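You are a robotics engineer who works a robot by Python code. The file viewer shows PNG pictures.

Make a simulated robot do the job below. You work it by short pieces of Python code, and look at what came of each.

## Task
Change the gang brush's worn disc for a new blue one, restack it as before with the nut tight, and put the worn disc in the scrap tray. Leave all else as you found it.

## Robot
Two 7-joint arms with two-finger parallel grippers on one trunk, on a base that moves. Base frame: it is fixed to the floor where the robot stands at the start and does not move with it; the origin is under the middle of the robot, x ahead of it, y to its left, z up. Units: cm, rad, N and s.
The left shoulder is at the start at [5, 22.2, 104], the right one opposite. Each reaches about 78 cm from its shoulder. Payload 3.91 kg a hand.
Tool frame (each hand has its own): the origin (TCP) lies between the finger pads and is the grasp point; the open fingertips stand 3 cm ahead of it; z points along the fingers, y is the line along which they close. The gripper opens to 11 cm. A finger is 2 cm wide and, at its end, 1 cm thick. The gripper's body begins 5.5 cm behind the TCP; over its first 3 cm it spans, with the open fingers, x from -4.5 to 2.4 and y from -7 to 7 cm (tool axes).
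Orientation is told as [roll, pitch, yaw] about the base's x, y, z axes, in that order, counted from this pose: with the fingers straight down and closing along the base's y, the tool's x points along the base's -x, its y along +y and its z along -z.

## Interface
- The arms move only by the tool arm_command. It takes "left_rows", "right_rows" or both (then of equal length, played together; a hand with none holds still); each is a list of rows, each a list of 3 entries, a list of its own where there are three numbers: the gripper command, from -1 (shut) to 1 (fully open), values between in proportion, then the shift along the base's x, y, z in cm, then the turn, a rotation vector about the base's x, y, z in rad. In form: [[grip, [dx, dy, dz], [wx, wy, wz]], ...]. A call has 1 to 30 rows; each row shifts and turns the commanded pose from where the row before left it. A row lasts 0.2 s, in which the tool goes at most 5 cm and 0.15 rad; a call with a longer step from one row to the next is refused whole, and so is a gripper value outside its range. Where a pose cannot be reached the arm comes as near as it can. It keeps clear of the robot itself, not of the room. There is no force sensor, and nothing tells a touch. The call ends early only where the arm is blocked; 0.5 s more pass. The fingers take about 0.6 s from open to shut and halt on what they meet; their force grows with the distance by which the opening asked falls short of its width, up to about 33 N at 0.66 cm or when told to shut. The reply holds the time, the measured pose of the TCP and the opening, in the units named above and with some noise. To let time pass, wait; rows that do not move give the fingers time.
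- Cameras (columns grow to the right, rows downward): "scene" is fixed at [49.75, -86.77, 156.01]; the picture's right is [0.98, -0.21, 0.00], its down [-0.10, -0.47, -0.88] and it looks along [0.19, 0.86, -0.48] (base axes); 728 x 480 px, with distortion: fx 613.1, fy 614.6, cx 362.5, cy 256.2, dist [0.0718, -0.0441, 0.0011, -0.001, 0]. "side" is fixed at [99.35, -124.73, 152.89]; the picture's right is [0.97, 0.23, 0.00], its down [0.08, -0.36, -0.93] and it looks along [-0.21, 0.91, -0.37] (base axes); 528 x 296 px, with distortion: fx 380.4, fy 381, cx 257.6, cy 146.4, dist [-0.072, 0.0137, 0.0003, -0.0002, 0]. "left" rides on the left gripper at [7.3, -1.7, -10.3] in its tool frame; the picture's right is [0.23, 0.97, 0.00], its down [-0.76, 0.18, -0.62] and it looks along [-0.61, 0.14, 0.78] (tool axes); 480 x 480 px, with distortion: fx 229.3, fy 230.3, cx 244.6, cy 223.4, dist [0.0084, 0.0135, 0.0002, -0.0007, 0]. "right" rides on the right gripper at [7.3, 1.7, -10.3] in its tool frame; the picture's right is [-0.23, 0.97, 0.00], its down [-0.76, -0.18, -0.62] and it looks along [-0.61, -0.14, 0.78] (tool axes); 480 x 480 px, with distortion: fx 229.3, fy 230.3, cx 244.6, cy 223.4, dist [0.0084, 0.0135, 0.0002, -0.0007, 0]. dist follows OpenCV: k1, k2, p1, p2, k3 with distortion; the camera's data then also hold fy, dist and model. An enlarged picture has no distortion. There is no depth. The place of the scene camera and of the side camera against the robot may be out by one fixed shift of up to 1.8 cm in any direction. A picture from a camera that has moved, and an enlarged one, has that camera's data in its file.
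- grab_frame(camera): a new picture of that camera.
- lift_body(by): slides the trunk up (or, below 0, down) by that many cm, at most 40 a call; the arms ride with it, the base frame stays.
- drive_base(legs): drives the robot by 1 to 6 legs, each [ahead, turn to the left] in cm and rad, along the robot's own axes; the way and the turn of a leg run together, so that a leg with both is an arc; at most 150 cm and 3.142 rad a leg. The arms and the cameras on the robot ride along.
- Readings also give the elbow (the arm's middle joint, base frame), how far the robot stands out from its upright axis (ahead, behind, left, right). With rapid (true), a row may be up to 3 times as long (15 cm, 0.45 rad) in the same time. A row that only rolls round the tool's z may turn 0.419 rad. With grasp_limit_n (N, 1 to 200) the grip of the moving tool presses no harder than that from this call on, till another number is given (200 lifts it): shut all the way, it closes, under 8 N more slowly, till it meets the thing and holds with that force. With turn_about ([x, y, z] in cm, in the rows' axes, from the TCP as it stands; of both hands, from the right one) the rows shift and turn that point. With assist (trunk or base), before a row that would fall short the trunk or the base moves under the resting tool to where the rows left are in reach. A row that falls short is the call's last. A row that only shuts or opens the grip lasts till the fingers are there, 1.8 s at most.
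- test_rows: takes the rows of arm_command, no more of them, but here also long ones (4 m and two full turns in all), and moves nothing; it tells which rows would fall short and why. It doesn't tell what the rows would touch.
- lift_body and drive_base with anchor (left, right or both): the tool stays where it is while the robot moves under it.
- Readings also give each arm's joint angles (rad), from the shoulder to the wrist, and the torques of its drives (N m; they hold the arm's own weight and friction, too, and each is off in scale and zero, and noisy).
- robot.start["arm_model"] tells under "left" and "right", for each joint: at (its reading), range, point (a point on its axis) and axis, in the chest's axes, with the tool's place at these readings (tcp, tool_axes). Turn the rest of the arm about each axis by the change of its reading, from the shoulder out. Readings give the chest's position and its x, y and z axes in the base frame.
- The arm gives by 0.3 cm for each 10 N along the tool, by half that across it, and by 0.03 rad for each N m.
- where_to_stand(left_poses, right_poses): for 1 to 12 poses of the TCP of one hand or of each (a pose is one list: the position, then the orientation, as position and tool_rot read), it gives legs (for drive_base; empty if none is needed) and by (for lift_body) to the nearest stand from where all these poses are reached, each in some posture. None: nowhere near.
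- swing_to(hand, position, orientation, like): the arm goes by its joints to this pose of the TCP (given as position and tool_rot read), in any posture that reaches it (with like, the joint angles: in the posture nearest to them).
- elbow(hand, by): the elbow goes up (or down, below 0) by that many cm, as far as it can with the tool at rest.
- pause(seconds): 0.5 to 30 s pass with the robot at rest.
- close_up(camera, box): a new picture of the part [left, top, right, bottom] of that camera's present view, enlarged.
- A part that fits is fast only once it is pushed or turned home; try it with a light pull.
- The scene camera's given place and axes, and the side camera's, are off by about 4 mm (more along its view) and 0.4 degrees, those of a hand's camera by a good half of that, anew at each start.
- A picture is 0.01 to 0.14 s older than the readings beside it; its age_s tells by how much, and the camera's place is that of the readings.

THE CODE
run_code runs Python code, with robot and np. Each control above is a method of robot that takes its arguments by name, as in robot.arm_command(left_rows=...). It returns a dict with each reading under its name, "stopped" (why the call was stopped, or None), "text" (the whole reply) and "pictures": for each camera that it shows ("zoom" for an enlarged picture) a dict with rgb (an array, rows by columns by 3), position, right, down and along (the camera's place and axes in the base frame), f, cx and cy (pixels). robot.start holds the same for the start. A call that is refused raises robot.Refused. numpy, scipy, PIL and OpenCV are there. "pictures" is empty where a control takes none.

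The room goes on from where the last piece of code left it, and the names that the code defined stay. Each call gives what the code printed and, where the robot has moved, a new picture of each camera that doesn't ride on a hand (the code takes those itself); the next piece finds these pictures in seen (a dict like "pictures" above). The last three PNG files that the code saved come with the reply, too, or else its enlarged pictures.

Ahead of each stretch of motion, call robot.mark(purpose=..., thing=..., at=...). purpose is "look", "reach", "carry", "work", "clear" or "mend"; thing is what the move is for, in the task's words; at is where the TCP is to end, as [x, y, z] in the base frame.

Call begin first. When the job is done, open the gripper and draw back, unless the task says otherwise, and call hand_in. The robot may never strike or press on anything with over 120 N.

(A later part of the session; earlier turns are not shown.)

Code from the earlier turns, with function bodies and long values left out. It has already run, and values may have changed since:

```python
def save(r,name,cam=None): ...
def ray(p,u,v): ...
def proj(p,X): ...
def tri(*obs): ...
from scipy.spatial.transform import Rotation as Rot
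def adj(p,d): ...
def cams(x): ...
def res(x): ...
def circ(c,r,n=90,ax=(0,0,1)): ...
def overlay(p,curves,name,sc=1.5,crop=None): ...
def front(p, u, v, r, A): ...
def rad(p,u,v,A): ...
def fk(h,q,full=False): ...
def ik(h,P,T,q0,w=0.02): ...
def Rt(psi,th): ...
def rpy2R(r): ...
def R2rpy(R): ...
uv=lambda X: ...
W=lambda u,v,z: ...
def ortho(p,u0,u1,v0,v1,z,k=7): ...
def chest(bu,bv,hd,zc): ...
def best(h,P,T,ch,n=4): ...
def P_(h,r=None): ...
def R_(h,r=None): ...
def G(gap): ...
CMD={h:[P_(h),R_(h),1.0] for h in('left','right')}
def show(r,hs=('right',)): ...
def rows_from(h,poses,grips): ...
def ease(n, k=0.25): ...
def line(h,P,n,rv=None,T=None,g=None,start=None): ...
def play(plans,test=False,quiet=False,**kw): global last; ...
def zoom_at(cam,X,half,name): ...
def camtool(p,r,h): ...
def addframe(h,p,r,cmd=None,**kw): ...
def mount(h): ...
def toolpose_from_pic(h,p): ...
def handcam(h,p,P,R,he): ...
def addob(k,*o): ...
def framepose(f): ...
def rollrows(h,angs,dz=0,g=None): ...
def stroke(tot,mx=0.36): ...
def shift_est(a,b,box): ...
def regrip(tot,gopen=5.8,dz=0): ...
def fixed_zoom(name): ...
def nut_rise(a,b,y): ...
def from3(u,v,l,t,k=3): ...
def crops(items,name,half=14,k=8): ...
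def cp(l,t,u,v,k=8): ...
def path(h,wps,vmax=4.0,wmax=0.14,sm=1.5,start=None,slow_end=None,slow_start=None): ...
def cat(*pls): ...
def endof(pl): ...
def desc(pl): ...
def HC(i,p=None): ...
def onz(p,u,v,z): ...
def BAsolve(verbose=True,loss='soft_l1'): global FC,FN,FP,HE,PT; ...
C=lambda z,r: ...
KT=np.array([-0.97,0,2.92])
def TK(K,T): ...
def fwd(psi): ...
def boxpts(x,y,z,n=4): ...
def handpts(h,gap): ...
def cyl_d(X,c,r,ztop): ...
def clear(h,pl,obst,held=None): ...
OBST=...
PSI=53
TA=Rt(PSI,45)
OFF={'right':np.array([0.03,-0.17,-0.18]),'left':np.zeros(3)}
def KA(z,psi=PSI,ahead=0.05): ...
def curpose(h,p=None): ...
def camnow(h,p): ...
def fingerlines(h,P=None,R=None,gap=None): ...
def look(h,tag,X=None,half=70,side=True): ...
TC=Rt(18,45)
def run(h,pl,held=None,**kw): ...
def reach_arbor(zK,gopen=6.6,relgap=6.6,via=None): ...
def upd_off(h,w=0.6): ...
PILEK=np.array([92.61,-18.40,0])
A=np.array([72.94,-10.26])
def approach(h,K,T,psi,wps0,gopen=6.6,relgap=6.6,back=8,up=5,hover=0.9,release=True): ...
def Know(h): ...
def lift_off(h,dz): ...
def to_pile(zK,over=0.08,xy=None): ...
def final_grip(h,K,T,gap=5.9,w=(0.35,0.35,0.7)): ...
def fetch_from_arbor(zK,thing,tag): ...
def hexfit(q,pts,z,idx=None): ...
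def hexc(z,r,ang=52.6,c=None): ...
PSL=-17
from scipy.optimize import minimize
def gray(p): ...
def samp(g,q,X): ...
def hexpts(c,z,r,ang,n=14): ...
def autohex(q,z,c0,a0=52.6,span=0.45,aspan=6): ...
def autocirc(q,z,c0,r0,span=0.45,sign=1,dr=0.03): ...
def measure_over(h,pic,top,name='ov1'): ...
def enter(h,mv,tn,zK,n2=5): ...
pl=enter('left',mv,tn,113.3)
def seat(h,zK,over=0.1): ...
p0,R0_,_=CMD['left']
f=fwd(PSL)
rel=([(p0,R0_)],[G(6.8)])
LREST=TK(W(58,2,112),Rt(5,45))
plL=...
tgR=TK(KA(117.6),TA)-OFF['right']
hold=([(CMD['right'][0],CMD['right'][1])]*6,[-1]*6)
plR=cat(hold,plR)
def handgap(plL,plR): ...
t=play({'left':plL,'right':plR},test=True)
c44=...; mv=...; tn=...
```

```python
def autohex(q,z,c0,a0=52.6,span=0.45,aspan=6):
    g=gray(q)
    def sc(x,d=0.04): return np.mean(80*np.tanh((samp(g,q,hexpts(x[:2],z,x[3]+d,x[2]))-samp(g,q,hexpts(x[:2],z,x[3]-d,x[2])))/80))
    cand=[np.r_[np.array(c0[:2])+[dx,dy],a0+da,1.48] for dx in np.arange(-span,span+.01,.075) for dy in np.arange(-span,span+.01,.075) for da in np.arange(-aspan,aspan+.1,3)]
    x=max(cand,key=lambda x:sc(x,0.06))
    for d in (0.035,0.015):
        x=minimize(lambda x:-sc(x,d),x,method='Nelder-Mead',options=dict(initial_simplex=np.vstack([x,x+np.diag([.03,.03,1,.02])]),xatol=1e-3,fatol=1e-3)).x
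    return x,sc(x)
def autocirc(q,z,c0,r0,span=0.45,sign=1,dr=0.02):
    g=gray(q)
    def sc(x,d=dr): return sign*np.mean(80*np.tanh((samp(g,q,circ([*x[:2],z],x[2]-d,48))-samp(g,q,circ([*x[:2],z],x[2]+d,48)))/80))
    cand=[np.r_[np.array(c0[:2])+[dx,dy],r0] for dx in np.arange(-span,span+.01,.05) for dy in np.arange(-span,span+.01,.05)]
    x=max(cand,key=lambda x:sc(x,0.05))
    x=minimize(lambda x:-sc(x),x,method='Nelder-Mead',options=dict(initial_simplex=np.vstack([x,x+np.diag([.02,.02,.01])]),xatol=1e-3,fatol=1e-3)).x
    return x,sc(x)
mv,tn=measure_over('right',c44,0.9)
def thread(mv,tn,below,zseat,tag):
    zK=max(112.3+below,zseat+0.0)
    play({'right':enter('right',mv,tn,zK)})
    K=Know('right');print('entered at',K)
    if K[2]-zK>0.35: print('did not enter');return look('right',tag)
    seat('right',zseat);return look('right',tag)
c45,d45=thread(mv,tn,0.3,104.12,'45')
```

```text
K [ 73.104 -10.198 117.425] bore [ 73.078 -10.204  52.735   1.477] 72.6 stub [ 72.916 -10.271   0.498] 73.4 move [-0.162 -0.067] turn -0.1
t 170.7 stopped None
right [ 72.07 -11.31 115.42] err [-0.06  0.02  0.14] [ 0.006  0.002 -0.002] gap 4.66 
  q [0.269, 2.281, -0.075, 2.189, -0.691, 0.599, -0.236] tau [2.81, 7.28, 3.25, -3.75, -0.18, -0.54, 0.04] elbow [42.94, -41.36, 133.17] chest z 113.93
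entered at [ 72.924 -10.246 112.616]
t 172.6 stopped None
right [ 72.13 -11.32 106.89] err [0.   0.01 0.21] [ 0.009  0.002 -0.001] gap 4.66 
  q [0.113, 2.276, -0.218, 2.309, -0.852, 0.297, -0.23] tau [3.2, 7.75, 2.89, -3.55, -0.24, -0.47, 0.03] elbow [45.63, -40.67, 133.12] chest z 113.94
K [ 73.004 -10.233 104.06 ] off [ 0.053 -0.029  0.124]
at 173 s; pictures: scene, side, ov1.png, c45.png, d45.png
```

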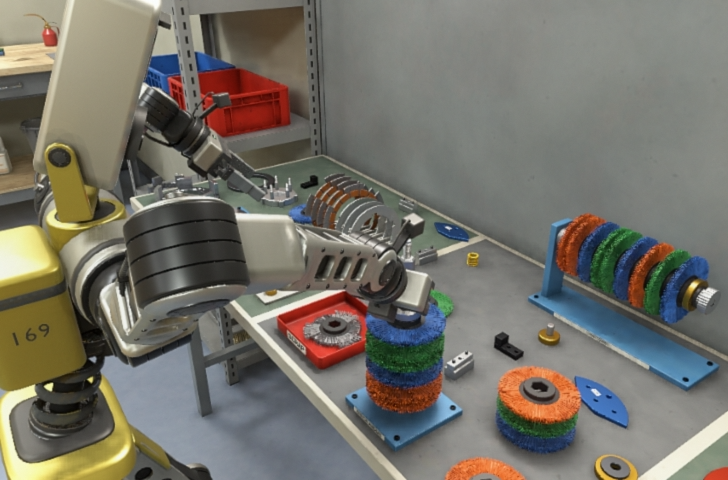

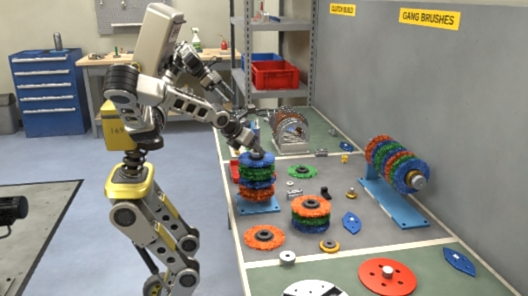

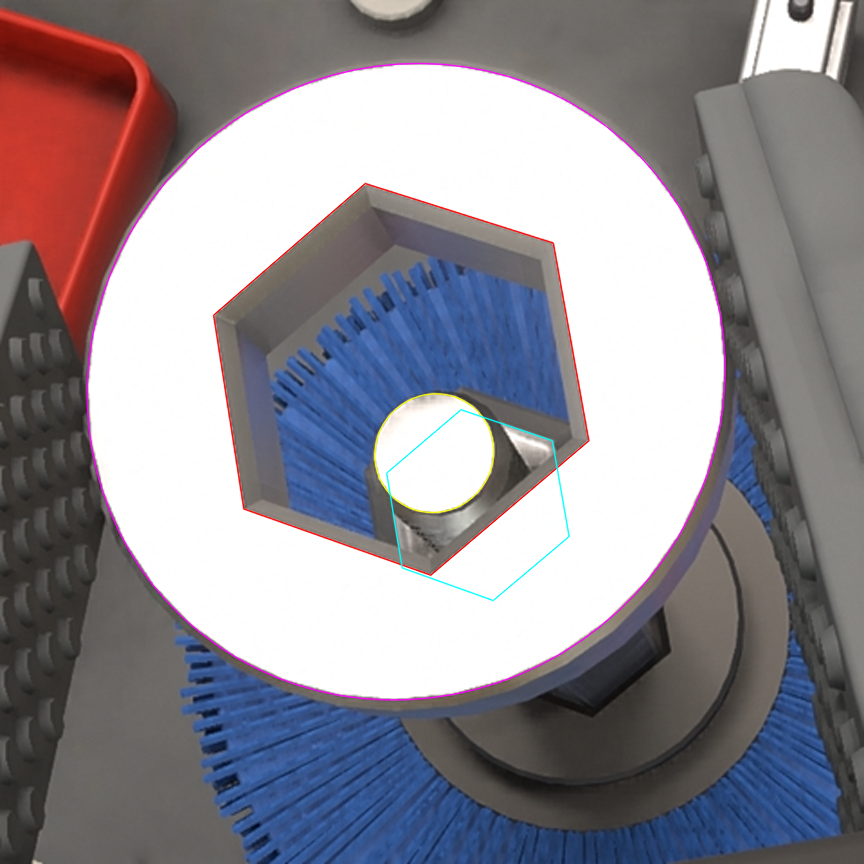

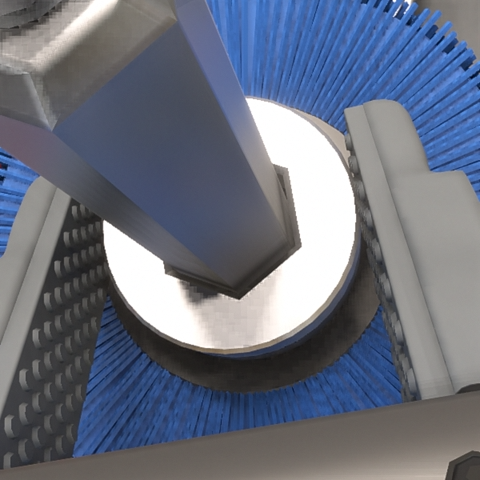

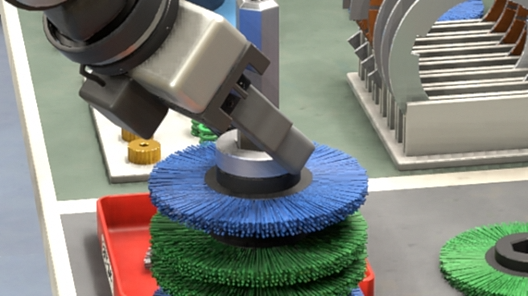

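```python
OFF['right']=np.array([-0.05,-0.1,0.12])
def to_pick(Kt,T=TA,relgap=6.6,gopen=6.6,hover=1.2):
    p0,R0_,_=CMD['right'];f=fwd(PSI);tg=TK(Kt,T)-OFF['right'];zK=(p0+R0_@KT)[2]
    rel=([(p0,R0_)],[G(relgap)])
    wps=[(p0+[0,0,2.0]-f*0.6,None,relgap),(p0-f*8+[0,0,4],None,relgap),(TK(W(66,-53,max(zK-1,Kt[2]+8)),TA),TA,gopen),(tg+[0,0,4.5],T,gopen),(tg+[0,0,hover],T,gopen)]
    return cat(rel,path('right',wps,vmax=4.6,start=endof(rel)))
def pick_from_pile(zK,top,xy,thing,tag):
    Kt=np.r_[xy,zK];robot.mark(purpose='reach',thing=thing,at=list(map(float,TK(Kt,TA))))
    run('right',to_pick(Kt))
    pic=zoom_at('right',Kt+[0,0,top],50,'c'+tag+'a');q=camnow('right',pic)
    x,s=autohex(q,zK+top,Kt,span=0.6);print('bore',x,s)
    overlay(q,[hexc(zK+top,x[3],x[2],x[:2])],'ov1',sc=1)
    assert s>15 and abs(x[3]-1.48)<0.04
    final_grip('right',np.r_[x[:2],zK]+fwd(PSI)*0.05,TA,w=(1,1,.8))
    return look('right',tag)
OBST['pile']=(PILEK,6.2,91.9)
c46,d46=pick_from_pile(92.22,0.6,[92.5,-18.45],'the orange disc','46')
```

```text
{('fing', 'stack'): 0.9, ('fing', 'arbor'): 2.0, ('fing', 'pile'): 1.3, ('body', 'arbor'): 2.2}
t 176.4 stopped None
right [ 91.77 -19.57  96.21] err [ 0.05 -0.12  0.16] [ 0.002  0.003 -0.004] gap 6.56 
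  q [-0.953, 2.019, 0.506, 1.386, -0.482, 0.553, -1.012] tau [8.53, 5.67, 5.09, -1.72, 0.2, -0.55, -0.02] elbow [58.57, -39.31, 120.66] chest z 114.07
bore [ 92.449 -18.454  52.613   1.474] 69.46151244932435
t 178.0 stopped None
right [ 91.48 -19.54  94.87] err [-0.05 -0.08 -0.04] [ 0.002  0.003 -0.004] gap 4.7 
  q [-0.988, 2.012, 0.518, 1.393, -0.471, 0.531, -1.033] tau [8.2, 5.77, 4.98, -2.01, 0.18, -0.46, -0.01] elbow [58.41, -39.37, 120.02] chest z 114.07
K [ 92.408 -18.463  92.142] off [ 0.049 -0.109 -0.017]
at 178 s; pictures: scene, side, ov1.png, c46.png, d46.png
```

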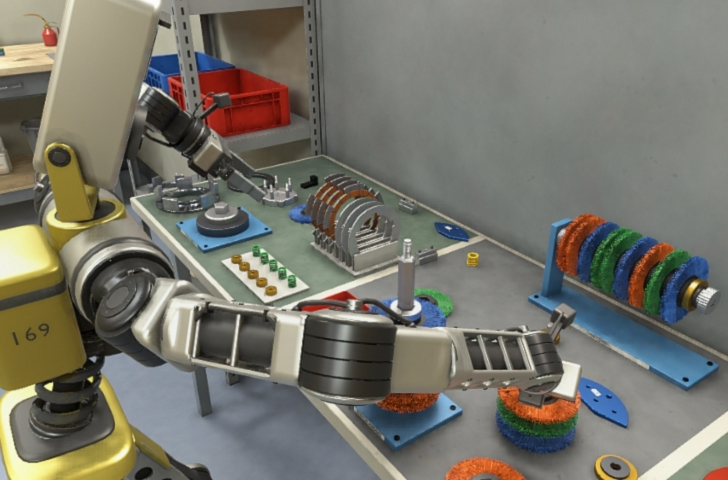

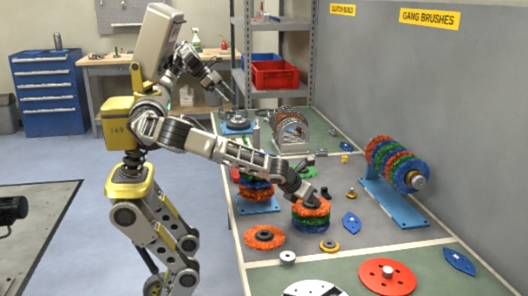

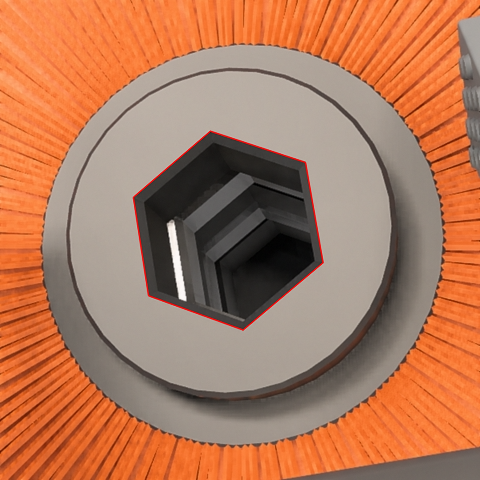

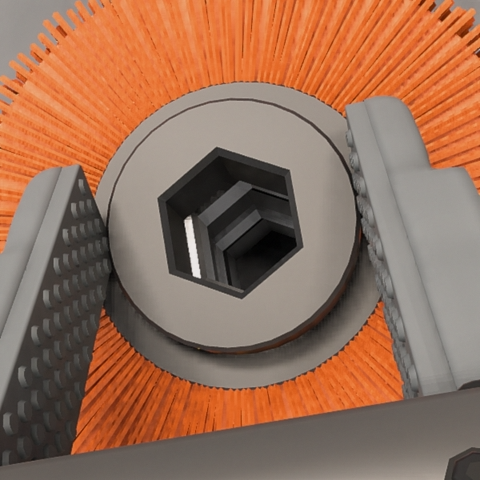

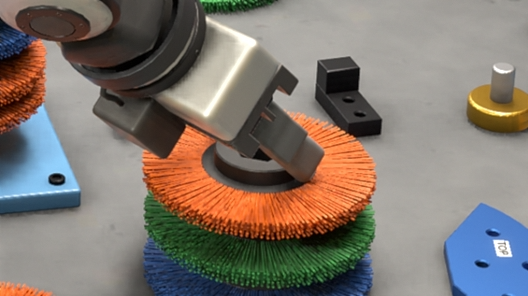

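```python
def to_over(below,held_r):
    OFF['right']=np.array([-0.03,-0.08,0.08])
    p0=CMD['right'][0];tg=TK(KA(117.2+below),TA)-OFF['right']
    m=tg+(p0-tg)*[.62,.7,0]+[0,0,0.8]
    pl=path('right',[(np.r_[p0[:2],max(p0[2]+8,tg[2]-12)],None,None),(m,None,None),(tg+[0,0,0.8],None,None),(tg,None,None)],vmax=4.6)
    return run('right',pl,held=(held_r,-below))
def restack(thing,below,thick,zbot,held_r,tag):
    robot.mark(purpose='carry',thing=thing+' back onto the arbor',at=list(map(float,TK(KA(zbot+below),TA))))
    r=to_over(below,held_r);assert r['right_finger_gap']>4.4
    pic,_=look('right',tag+'a',half=50,side=False)
    mv,tn=measure_over('right',pic,thick-below)
    assert np.linalg.norm(mv)<0.45 and abs(tn)<3
    return thread(mv,tn,below,zbot+below,tag)
c47,d47=restack('the orange disc',1.15,1.8,105.03,6.3,'47')
```

```text
{('fing', 'arbor'): 2.1, ('fing', 'pile'): 0.4, ('held', 'arbor'): 1.6, ('held', 'pile'): -0.2}
t 180.9 stopped None
right [ 72.02 -11.4  121.01] err [-0.15 -0.16 -0.01] [ 0.002  0.003 -0.005] gap 4.7 
  q [0.278, 2.234, 0.099, 2.063, -0.703, 0.819, -0.152] tau [3.53, 6.52, 4.3, -4.87, 0.11, -0.94, -0.08] elbow [43.07, -41.86, 132.06] chest z 114.07
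K [ 72.93  -10.303 118.234] off [-0.067 -0.164 -0.036]
K [ 72.93  -10.303 118.234] bore [ 72.899 -10.324  52.689   1.474] 69.4 stub [ 72.897 -10.21    0.5  ] 56.1 move [-0.003  0.113] turn -0.1
t 182.8 stopped None
right [ 72.17 -11.33 116.41] err [ 0.   -0.2   0.17] [ 0.003  0.004 -0.002] gap 4.7 
  q [0.265, 2.213, 0.0, 2.168, -0.796, 0.682, -0.127] tau [3.78, 7.12, 4.62, -3.59, 0.17, -1.36, 0.05] elbow [43.6, -42.42, 131.89] chest z 114.07
entered at [ 73.006 -10.251 113.64 ]
t 184.8 stopped None
right [ 72.   -11.42 109.02] err [-0.17 -0.29  0.34] [ 0.006 -0.003 -0.002] gap 4.7 
  q [0.185, 2.206, -0.171, 2.293, -0.972, 0.422, -0.096] tau [3.28, 7.29, 3.16, -2.03, -0.06, -0.29, 0.06] elbow [45.27, -41.84, 131.66] chest z 114.08
K [ 72.919 -10.328 106.226] off [-0.088 -0.314  0.292]
at 185 s; pictures: scene, side, ov1.png, c47.png, d47.png
```

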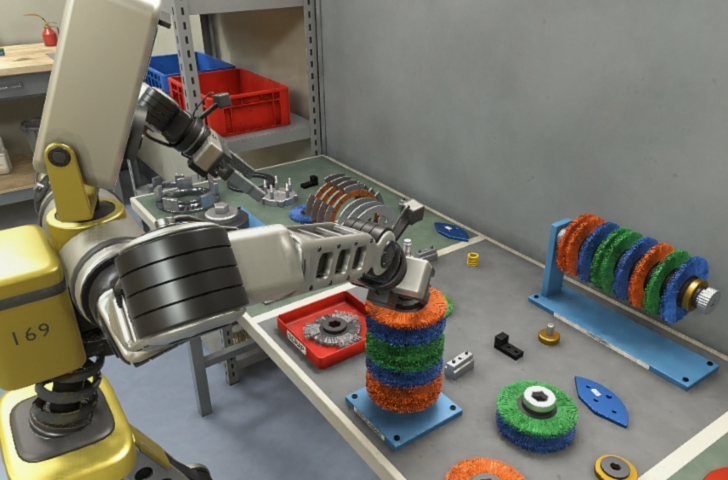

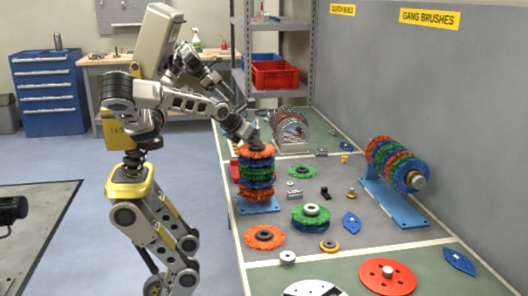

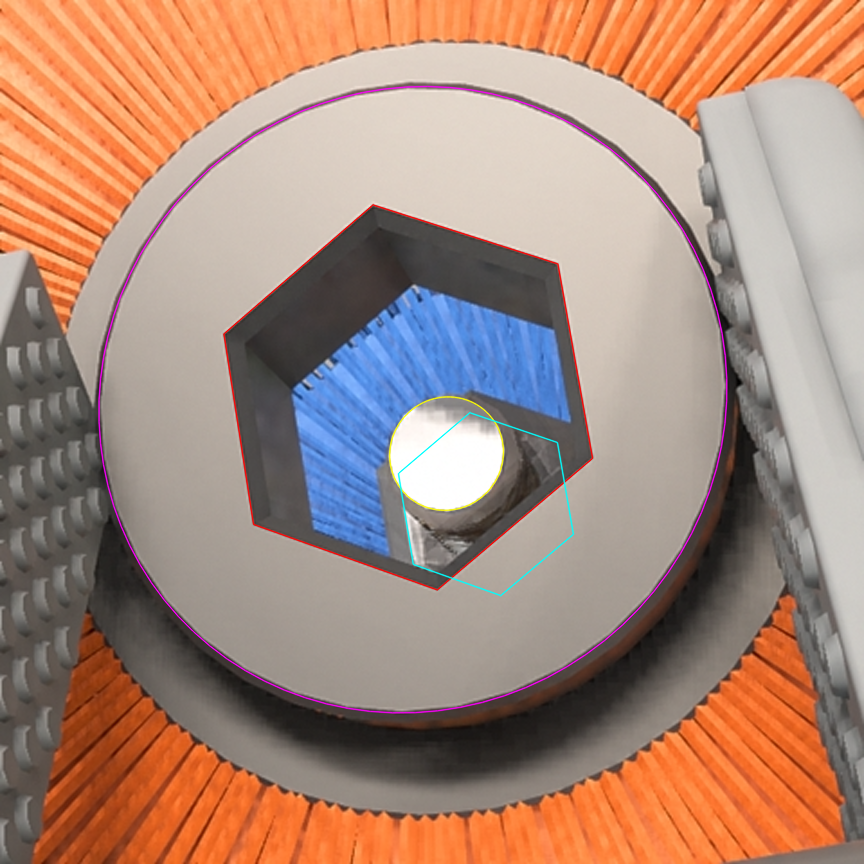

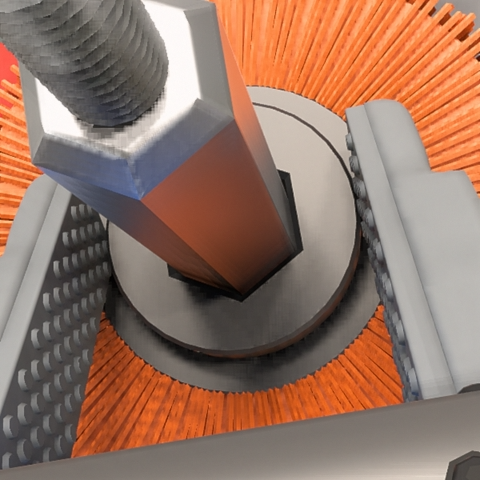

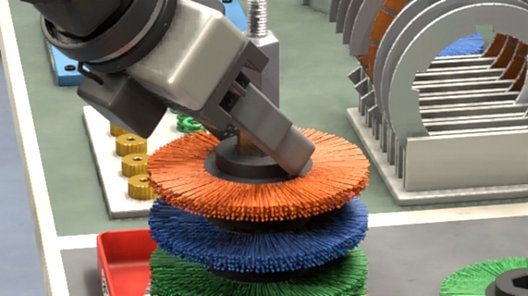

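```python
OBST['stack']=(A,6.3,106.0);OBST['pile']=(PILEK,6.2,88.8);OFF['right']=np.array([-0.05,-0.13,0.12])
c48,d48=pick_from_pile(90.17,0.85,[92.62,-18.45],'the second spacer','48')
below=Know('right')[2]-89.8;print('below',below)
c49,d49=restack('the second spacer',below,1.2,106.83,2.4,'49')
```

```text
{('fing', 'stack'): -0.2, ('fing', 'arbor'): 1.9, ('fing', 'pile'): 2.4, ('body', 'stack'): 3.9, ('body', 'arbor'): 2.0}
t 188.4 stopped None
right [ 91.68 -19.69  93.92] err [-0.16 -0.27 -0.08] [ 0.008  0.006 -0.004] gap 6.58 
  q [0.632, 1.07, -0.4, 1.375, -1.599, 1.093, -0.604] tau [7.81, 8.58, 5.07, 2.49, 0.23, -0.76, 0.02] elbow [56.83, -39.39, 102.73] chest z 113.79
bore [ 92.602 -18.63   52.536   1.46 ] 72.42874304794769
t 189.9 stopped None
right [ 91.77 -19.61  93.09] err [-0.18 -0.15  0.1 ] [ 0.004  0.008 -0.005] gap 4.65 
  q [0.625, 1.058, -0.405, 1.356, -1.6, 1.08, -0.62] tau [8.05, 8.11, 5.01, 2.7, 0.27, -0.67, -0.01] elbow [56.79, -38.86, 102.47] chest z 113.79
K [ 92.656 -18.515  90.256] off [-0.108 -0.165  0.015]
below 0.45592357429492836
{('fing', 'arbor'): 1.5, ('fing', 'pile'): 1.6, ('held', 'arbor'): 1.3, ('held', 'pile'): 1.3}
t 192.8 stopped None
right [ 71.97 -11.51 120.6 ] err [-0.2  -0.27  0.27] [ 0.004  0.008 -0.005] gap 4.65 
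  q [1.264, 1.159, -0.353, 2.065, -1.466, 1.7, 0.314] tau [5.74, 2.36, 3.86, -1.54, -0.14, -0.95, -0.08] elbow [59.14, -39.73, 111.77] chest z 113.6
K [ 72.846 -10.451 117.864] off [-0.139 -0.323  0.287]
K [ 72.846 -10.451 117.864] bore [ 72.818 -10.483  52.301   1.468] 73.5 stub [ 72.929 -10.328   0.492] 45.8 move [0.11  0.154] turn 0.3
t 194.7 stopped None
right [ 72.13 -11.18 115.37] err [-0.16 -0.09  0.15] [0.006 0.01  0.002] gap 4.65 
  q [0.986, 1.299, -0.288, 2.176, -1.477, 1.482, 0.265] tau [5.64, 4.7, 4.56, -1.35, -0.23, -1.04, 0.01] elbow [55.75, -42.69, 110.25] chest z 113.6
entered at [ 72.96 -10.15 112.54]
t 196.2 stopped None
right [ 72.02 -11.38 110.03] err [-0.27 -0.29  0.17] [0.007 0.008 0.002] gap 4.65 
  q [0.681, 1.496, -0.25, 2.262, -1.484, 1.168, 0.216] tau [3.19, 6.27, 3.94, -1.4, -0.25, -0.96, -0.15] elbow [51.38, -45.55, 112.67] chest z 113.67
K [ 72.94  -10.264 107.291] off [-0.151 -0.296  0.176]
at 196 s; pictures: scene, side, ov1.png, c49.png, d49.png
```

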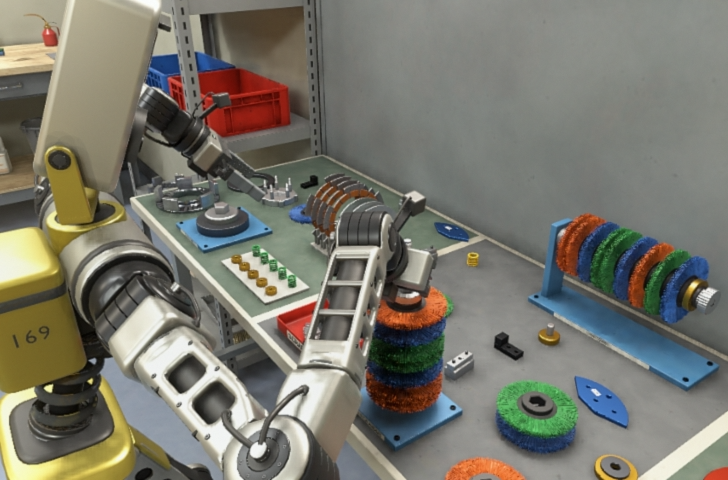

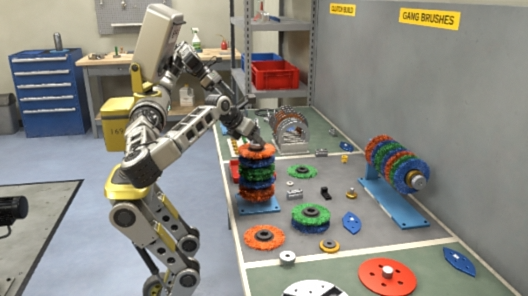

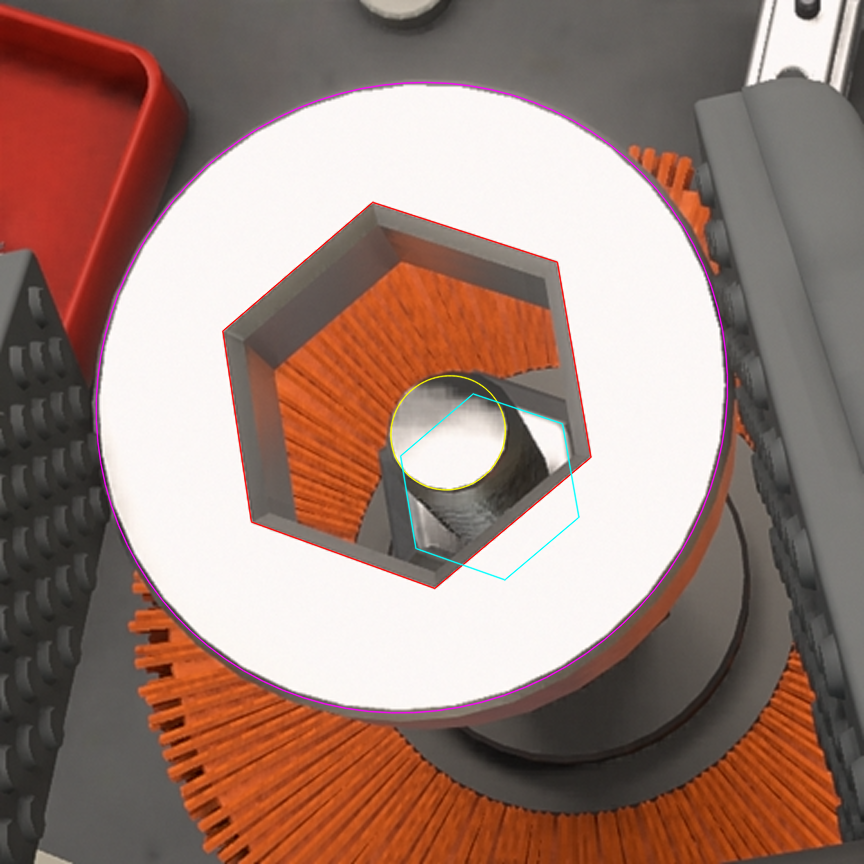

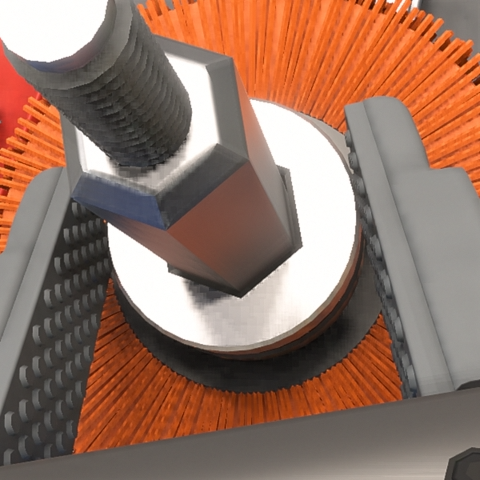

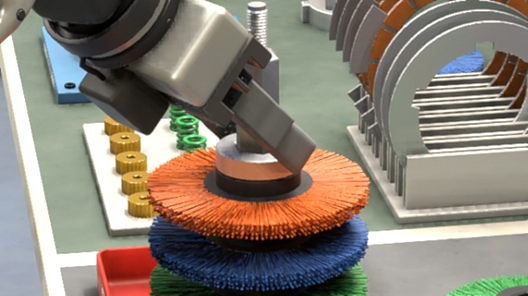

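```python
OFF['right']=np.array([-0.1,-0.17,0.08])
c50,d50=pick_from_pile(89.17,0.62,[92.52,-18.25],'the green disc','50')
below=Know('right')[2]-87.97;print('below',below)
c51,d51=restack('the green disc',below,1.8,108.03,6.3,'51')
```

```text
{('fing', 'stack'): 1.0, ('fing', 'arbor'): 2.0, ('fing', 'pile'): 1.4, ('body', 'arbor'): 1.9}
t 199.9 stopped None
right [ 91.71 -19.2   93.29] err [-0.08 -0.02  0.25] [0.005 0.002 0.001] gap 6.54 
  q [0.771, 1.161, -0.696, 1.367, -1.45, 0.946, -0.62] tau [7.99, 7.91, 5.38, 2.1, 0.19, -0.75, 0.06] elbow [56.61, -40.35, 105.62] chest z 114.09
bore [ 92.497 -18.362  52.848   1.474] 69.33835138548174
t 201.4 stopped None
right [ 91.78 -19.49  92.03] err [ 0.1  -0.11  0.33] [0.005 0.002 0.001] gap 4.71 
  q [0.74, 1.159, -0.696, 1.356, -1.438, 0.918, -0.646] tau [7.7, 7.79, 5.43, 1.65, 0.24, -0.68, -0.02] elbow [56.53, -40.37, 105.5] chest z 114.09
K [ 92.603 -18.431  89.151] off [ 0.102 -0.165  0.203]
below 1.1808545595971651
{('fing', 'arbor'): 2.1, ('fing', 'pile'): 0.3, ('held', 'arbor'): 1.6, ('held', 'table'): 3.1, ('held', 'pile'): -0.1}
t 204.6 stopped None
right [ 72.12 -11.43 121.14] err [-0.05 -0.19  0.09] [0.005 0.002 0.001] gap 4.71 
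  q [1.396, 1.246, -0.541, 2.059, -1.41, 1.593, 0.295] tau [5.65, 1.93, 4.29, -1.63, -0.25, -1.04, -0.03] elbow [57.65, -41.0, 113.9] chest z 114.09
K [ 72.962 -10.277 118.393] off [-0.03  -0.151  0.088]
K [ 72.962 -10.277 118.393] bore [ 72.978 -10.243  52.855   1.473] 69.8 stub [ 72.919 -10.263   0.5  ] 58.9 move [-0.059 -0.02 ] turn -0.3
t 206.6 stopped None
right [ 72.04 -11.3  116.22] err [-0.07 -0.04  0.08] [ 0.003  0.001 -0.007] gap 4.71 
  q [1.213, 1.393, -0.55, 2.18, -1.428, 1.388, 0.274] tau [5.32, 3.14, 4.49, -1.25, -0.01, -1.03, -0.02] elbow [54.32, -43.78, 113.51] chest z 114.09
entered at [ 72.894 -10.254 113.412]
t 208.0 stopped None
right [ 72.   -11.41 112.09] err [-0.11 -0.15  0.25] [ 0.009 -0.003 -0.007] gap 4.71 
  q [1.072, 1.524, -0.602, 2.257, -1.454, 1.169, 0.237] tau [3.53, 4.64, 3.58, -1.08, -0.04, -0.06, -0.03] elbow [51.33, -45.67, 114.44] chest z 114.1
K [ 72.883 -10.33  109.31 ] off [-0.071 -0.188  0.211]
at 208 s; pictures: scene, side, ov1.png, c51.png, d51.png
```

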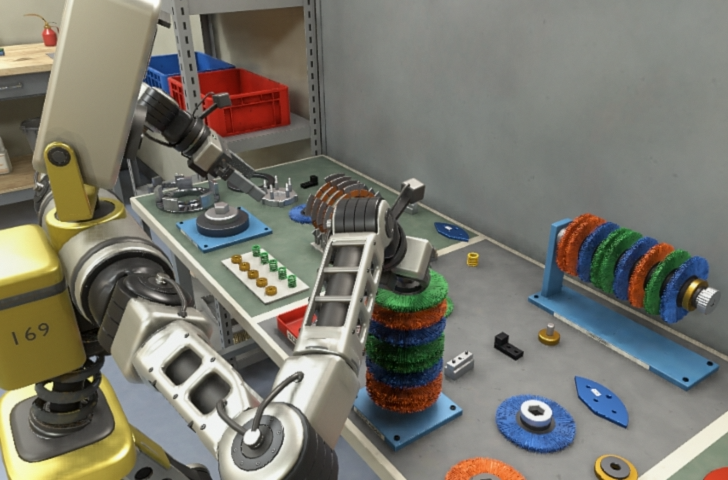

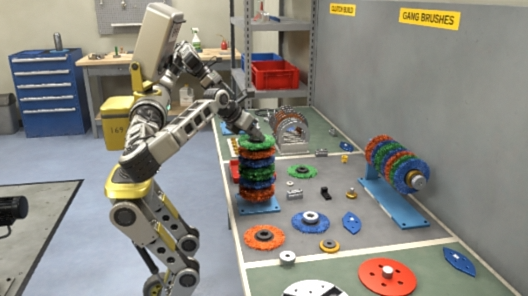

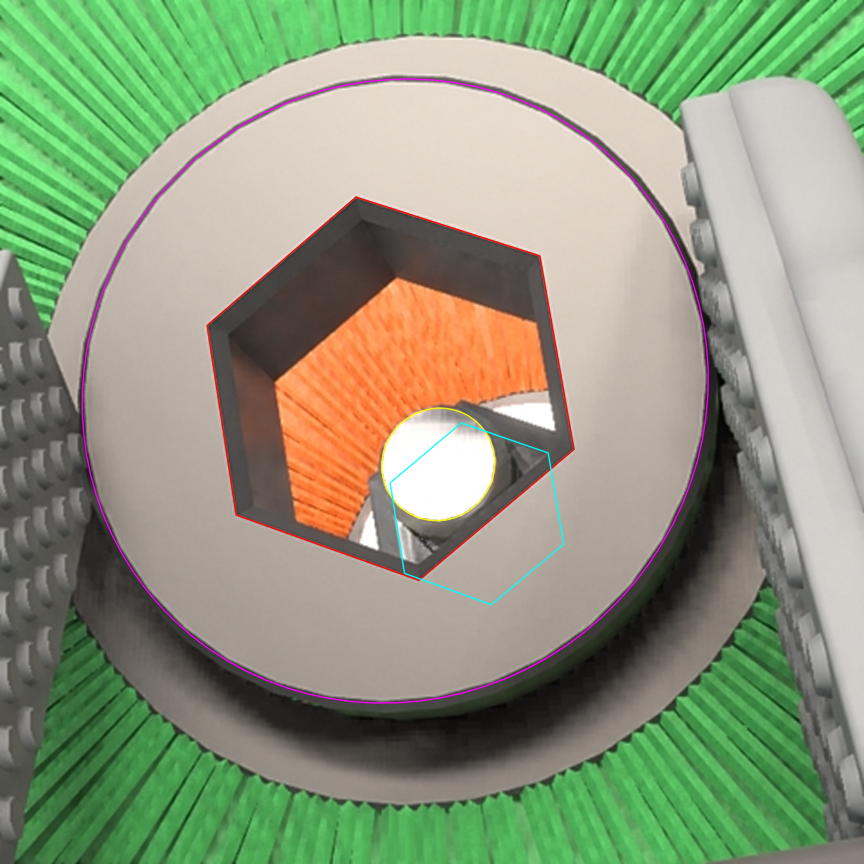

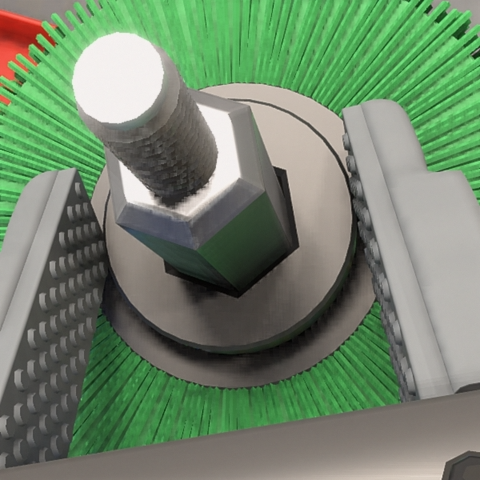

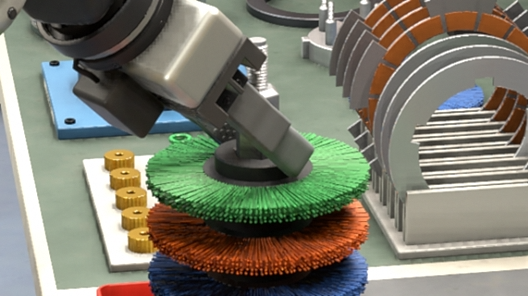

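```python
OBST['stack']=(A,6.3,109.0);OBST['pile']=(PILEK,6.2,85.8);OFF['right']=np.array([-0.03,-0.14,0.17])
c52,d52=pick_from_pile(87.12,0.83,[92.52,-18.38],'the first spacer','52')
below=Know('right')[2]-86.76;print('below',below)
c53,d53=restack('the first spacer',below,1.2,109.83,2.4,'53')
```

```text
{('fing', 'stack'): 0.0, ('fing', 'arbor'): 1.9, ('fing', 'table'): 3.2, ('fing', 'pile'): 2.3, ('body', 'arbor'): 2.5}
t 211.7 stopped None
right [ 91.88 -19.36  91.  ] err [ 0.16 -0.02  0.1 ] [ 0.006  0.006 -0.002] gap 6.61 
  q [0.885, 1.197, -0.942, 1.339, -1.33, 0.829, -0.672] tau [7.35, 7.33, 5.68, 1.38, 0.3, -0.72, -0.06] elbow [56.82, -40.74, 106.77] chest z 113.91
bore [ 92.549 -18.455  52.817   1.477] 73.57278783772975
t 213.6 stopped None
right [ 91.52 -19.69  89.93] err [-0.03 -0.2   0.15] [ 0.005  0.005 -0.003] gap 4.68 
  q [0.855, 1.201, -0.942, 1.34, -1.316, 0.801, -0.693] tau [8.03, 7.04, 5.55, 1.34, 0.25, -0.68, 0.02] elbow [56.68, -40.87, 106.67] chest z 113.91
K [ 92.36  -18.582  87.08 ] off [-0.005 -0.205  0.048]
below 0.3199562687622546
{('fing', 'arbor'): 1.4, ('fing', 'table'): 2.3, ('fing', 'pile'): 1.4, ('held', 'arbor'): 1.3, ('held', 'table'): 2.1, ('held', 'pile'): 1.2}
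t 216.7 stopped None
right [ 71.99 -11.46 120.33] err [-0.18 -0.22  0.14] [ 0.006  0.006 -0.004] gap 4.68 
  q [1.534, 1.328, -0.742, 2.08, -1.365, 1.497, 0.283] tau [5.03, 0.88, 4.25, -2.04, -0.12, -0.94, -0.07] elbow [55.92, -42.68, 114.74] chest z 113.87
K [ 72.832 -10.387 117.513] off [-0.155 -0.256  0.073]
K [ 72.832 -10.387 117.513] bore [ 72.898 -10.277  52.779   1.476] 73.6 stub [ 72.948 -10.255   0.498] 63.8 move [0.05  0.022] turn -0.2
t 218.6 stopped None
right [ 72.02 -11.37 115.43] err [-0.2  -0.15  0.13] [ 0.002  0.008 -0.003] gap 4.68 
  q [1.398, 1.442, -0.784, 2.183, -1.398, 1.318, 0.255] tau [4.64, 1.2, 4.63, -2.19, -0.22, -1.35, -0.07] elbow [53.37, -44.67, 114.38] chest z 113.87
entered at [ 72.896 -10.299 112.678]
t 219.7 stopped None
right [ 71.97 -11.33 112.99] err [-0.25 -0.11  0.32] [ 0.006  0.006 -0.001] gap 4.68 
  q [1.332, 1.501, -0.817, 2.229, -1.422, 1.215, 0.236] tau [3.87, 2.19, 4.1, -1.68, -0.3, -1.0, -0.1] elbow [51.86, -45.23, 114.61] chest z 113.88
K [ 72.824 -10.259 110.22 ] off [-0.212 -0.155  0.299]
at 220 s; pictures: scene, side, ov1.png, c53.png, d53.png
```

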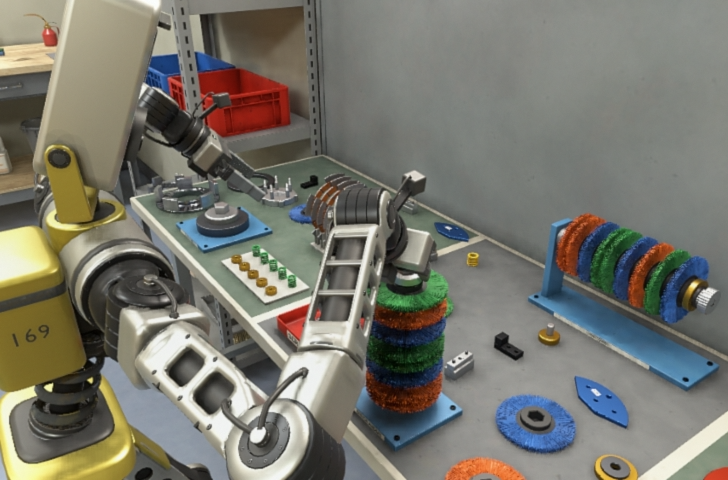

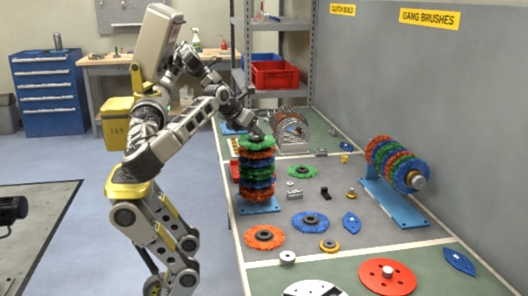

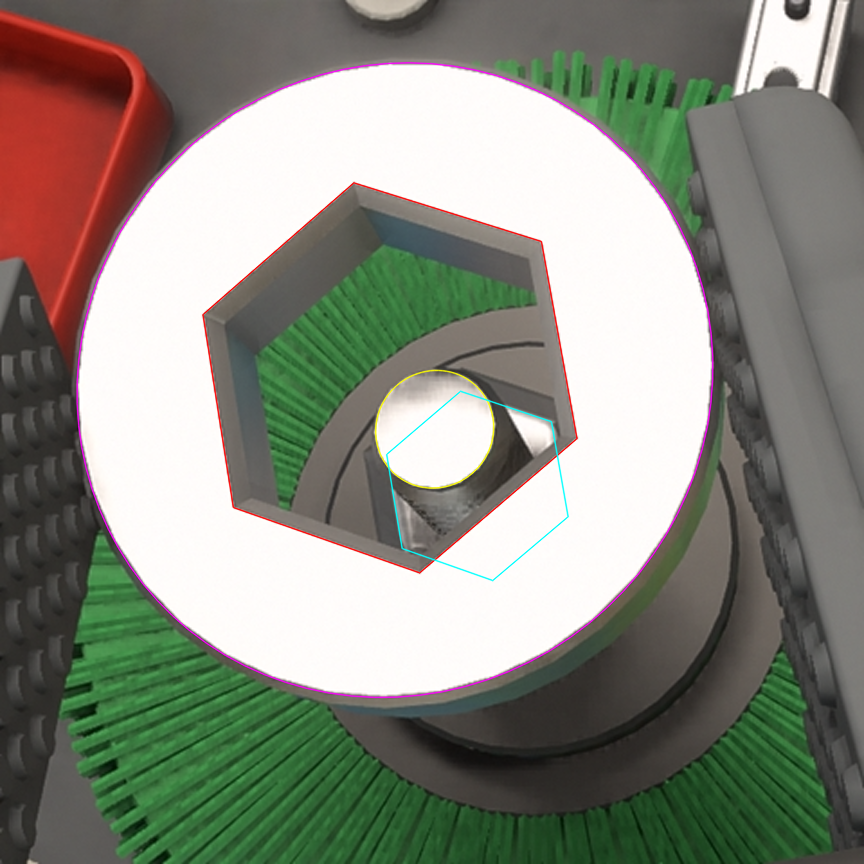

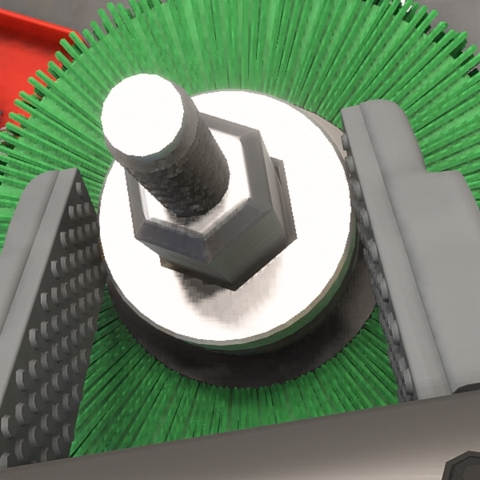

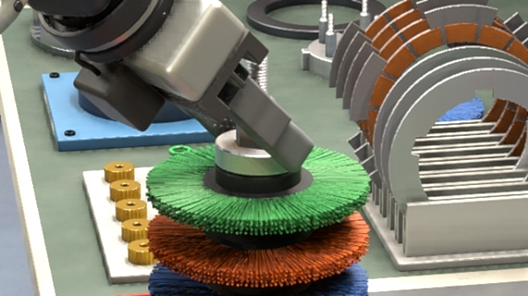

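```python
OFF['right']=np.array([-0.05,-0.14,0.15])
c54,d54=pick_from_pile(86.17,0.58,[92.56,-18.45],'the top blue disc','54')
below=Know('right')[2]-84.95;print('below',below)
c55,d55=restack('the top blue disc',below,1.8,111.03,6.3,'55')
```

```text
{('fing', 'stack'): 0.8, ('fing', 'arbor'): 2.0, ('fing', 'table'): 2.2, ('fing', 'pile'): 1.3, ('body', 'arbor'): 2.9}
t 223.6 stopped None
right [ 91.92 -19.56  90.12] err [ 0.14 -0.15  0.15] [ 0.005  0.006 -0.005] gap 6.57 
  q [1.005, 1.22, -1.152, 1.325, -1.222, 0.752, -0.724] tau [7.63, 6.38, 5.4, 1.0, 0.18, -0.75, 0.04] elbow [57.33, -40.69, 108.41] chest z 114.09
bore [ 92.561 -18.427  52.895   1.478] 69.49434498093639
t 225.3 stopped None
right [ 91.52 -19.49  88.87] err [-0.16 -0.13  0.07] [ 0.008  0.005 -0.004] gap 4.69 
  q [0.977, 1.213, -1.154, 1.318, -1.211, 0.724, -0.745] tau [7.87, 6.17, 5.36, 0.91, 0.23, -0.64, -0.01] elbow [57.43, -40.89, 107.94] chest z 114.09
K [ 92.456 -18.359  86.076] off [-0.049 -0.116  0.025]
below 1.1256558189294736
{('fing', 'arbor'): 2.1, ('fing', 'table'): 1.3, ('fing', 'pile'): 0.4, ('body', 'ospare'): 3.8, ('held', 'arbor'): 1.6, ('held', 'table'): 0.2, ('held', 'pile'): -0.1}
t 228.6 stopped None
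right [ 72.3  -11.38 121.04] err [ 0.13 -0.14  0.04] [ 0.008  0.005 -0.004] gap 4.69 
  q [1.719, 1.337, -0.932, 2.051, -1.335, 1.47, 0.269] tau [5.74, -0.8, 4.61, -2.18, -0.15, -0.95, -0.04] elbow [55.47, -42.86, 116.02] chest z 113.65
K [ 73.139 -10.264 118.255] off [ 0.147 -0.14   0.005]
K [ 73.139 -10.264 118.255] bore [ 73.129 -10.238  52.87    1.483] 69.3 stub [ 72.938 -10.233   0.5  ] 64.9 move [-0.191  0.005] turn -0.3
t 230.6 stopped None
right [ 72.03 -11.38 116.3 ] err [ 0.06 -0.15  0.13] [ 0.007  0.003 -0.002] gap 4.69 
  q [1.604, 1.449, -0.972, 2.173, -1.374, 1.311, 0.255] tau [4.7, -0.78, 4.4, -1.3, 0.13, -0.75, 0.06] elbow [53.27, -44.25, 115.11] chest z 113.64
entered at [ 72.895 -10.227 113.516]
t 231.7 stopped None
right [ 72.   -11.4  114.86] err [ 0.03 -0.17  0.15] [ 0.009 -0.001 -0.001] gap 4.69 
  q [1.571, 1.48, -0.988, 2.203, -1.389, 1.262, 0.248] tau [4.03, 0.78, 3.88, 0.01, 0.52, -0.11, -0.03] elbow [52.31, -44.77, 114.79] chest z 113.65
K [ 72.833 -10.28  112.145] off [ 0.021 -0.166  0.18 ]
at 232 s; pictures: scene, side, ov1.png, c55.png, d55.png
```

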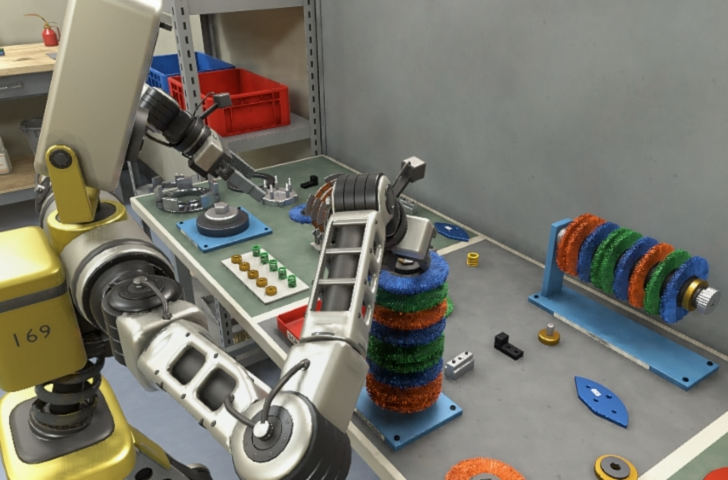

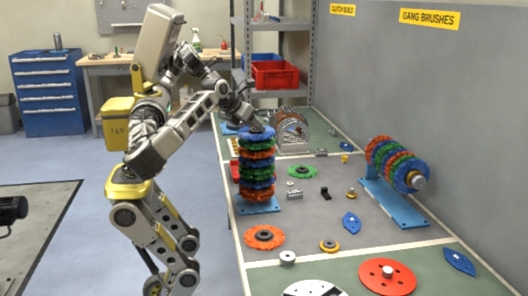

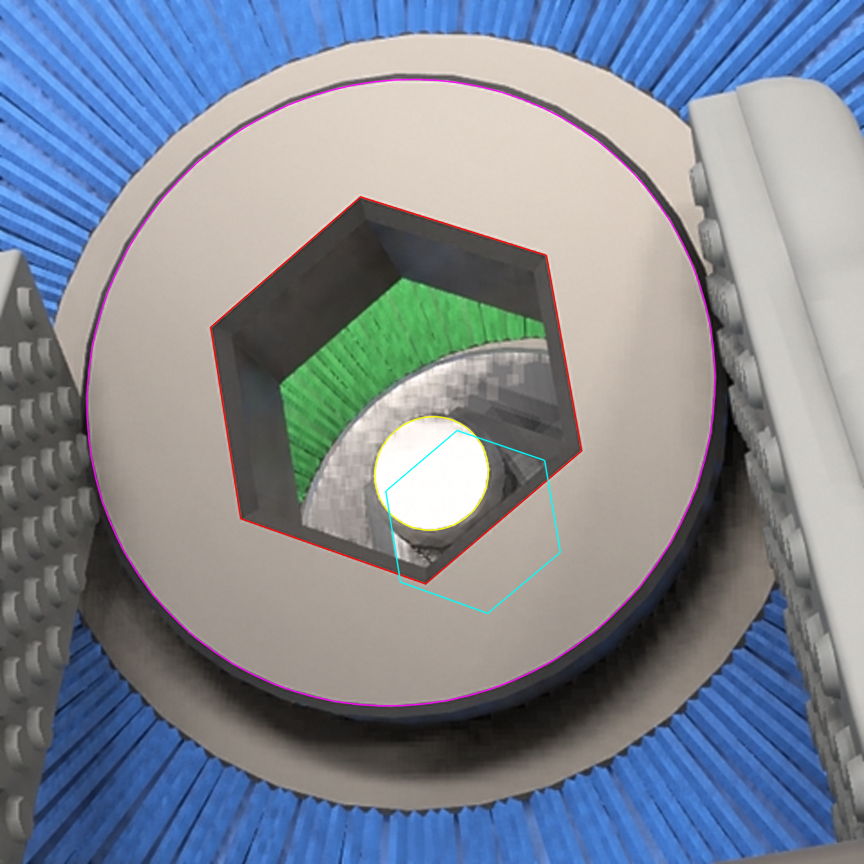

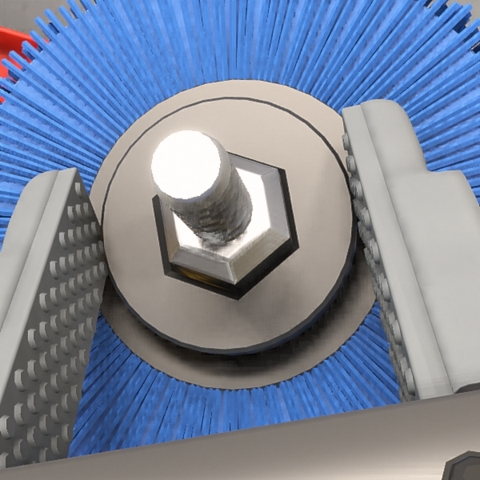

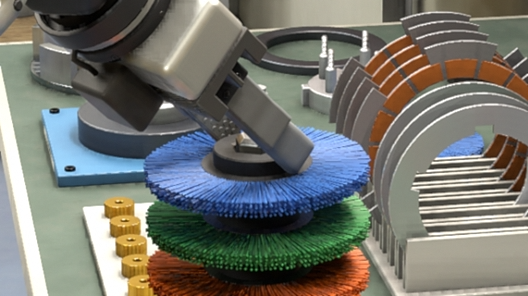

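```python
OBST['stack']=(A,6.3,111.95);OBST.pop('pile');OFF['right']=np.array([-0.05,-0.14,0.12])
Kc=np.array([99.45,-30.2,85.12])
robot.mark(purpose='reach',thing='the brass collar with its washer',at=list(map(float,TK(Kc,TC))))
p0,R0_,_=CMD['right'];f=fwd(PSI);tg=TK(Kc,TC)-OFF['right'];rel=([(p0,R0_)],[G(6.6)])
pl=cat(rel,path('right',[(p0+[0,0,2.5]-f*0.6,None,6.6),(p0-f*7+[0,0,5],None,7),(TK(W(65,-55,111),Rt(40,45)),Rt(40,45),7.6),(tg+[0,0,5],TC,7.6),(tg+[0,0,1.5],TC,7.6)],vmax=4.6,start=endof(rel)))
run('right',pl)
c56=zoom_at('right',Kc+[0,0,1],60,'c56');q=camnow('right',c56)
x,s=autocirc(q,85.93,Kc,2.83,span=0.5);y,s2=autocirc(q,86.33,Kc,0.77,span=0.6,sign=-1);print(x,s,y,s2,Know('right'))
overlay(q,[circ([*x[:2],85.93],x[2]),circ([*y[:2],86.33],y[2]),circ([*y[:2],86.33],1.97)],'ov1',sc=1.8)
```

```text
{('fing', 'stack'): -0.1, ('fing', 'arbor'): 1.8, ('fing', 'table'): 1.5, ('fing', 'collar'): 0.8}
t 235.6 stopped None
right [ 98.2  -30.66  89.41] err [ 0.01 -0.17  0.16] [ 0.004  0.005 -0.002] gap 7.53 
  q [1.203, 1.227, -1.429, 1.14, -1.546, 0.552, -0.065] tau [8.12, 4.26, 5.25, 0.14, -0.06, -0.87, 0.07] elbow [57.77, -40.86, 109.78] chest z 113.81
[ 99.345 -30.213   2.838] 69.67297477861733 [ 99.246 -30.009   0.764] 71.44390542960632 [ 99.523 -30.305  86.687]
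at 236 s; pictures: scene, side, c56.png, ov1.png
```

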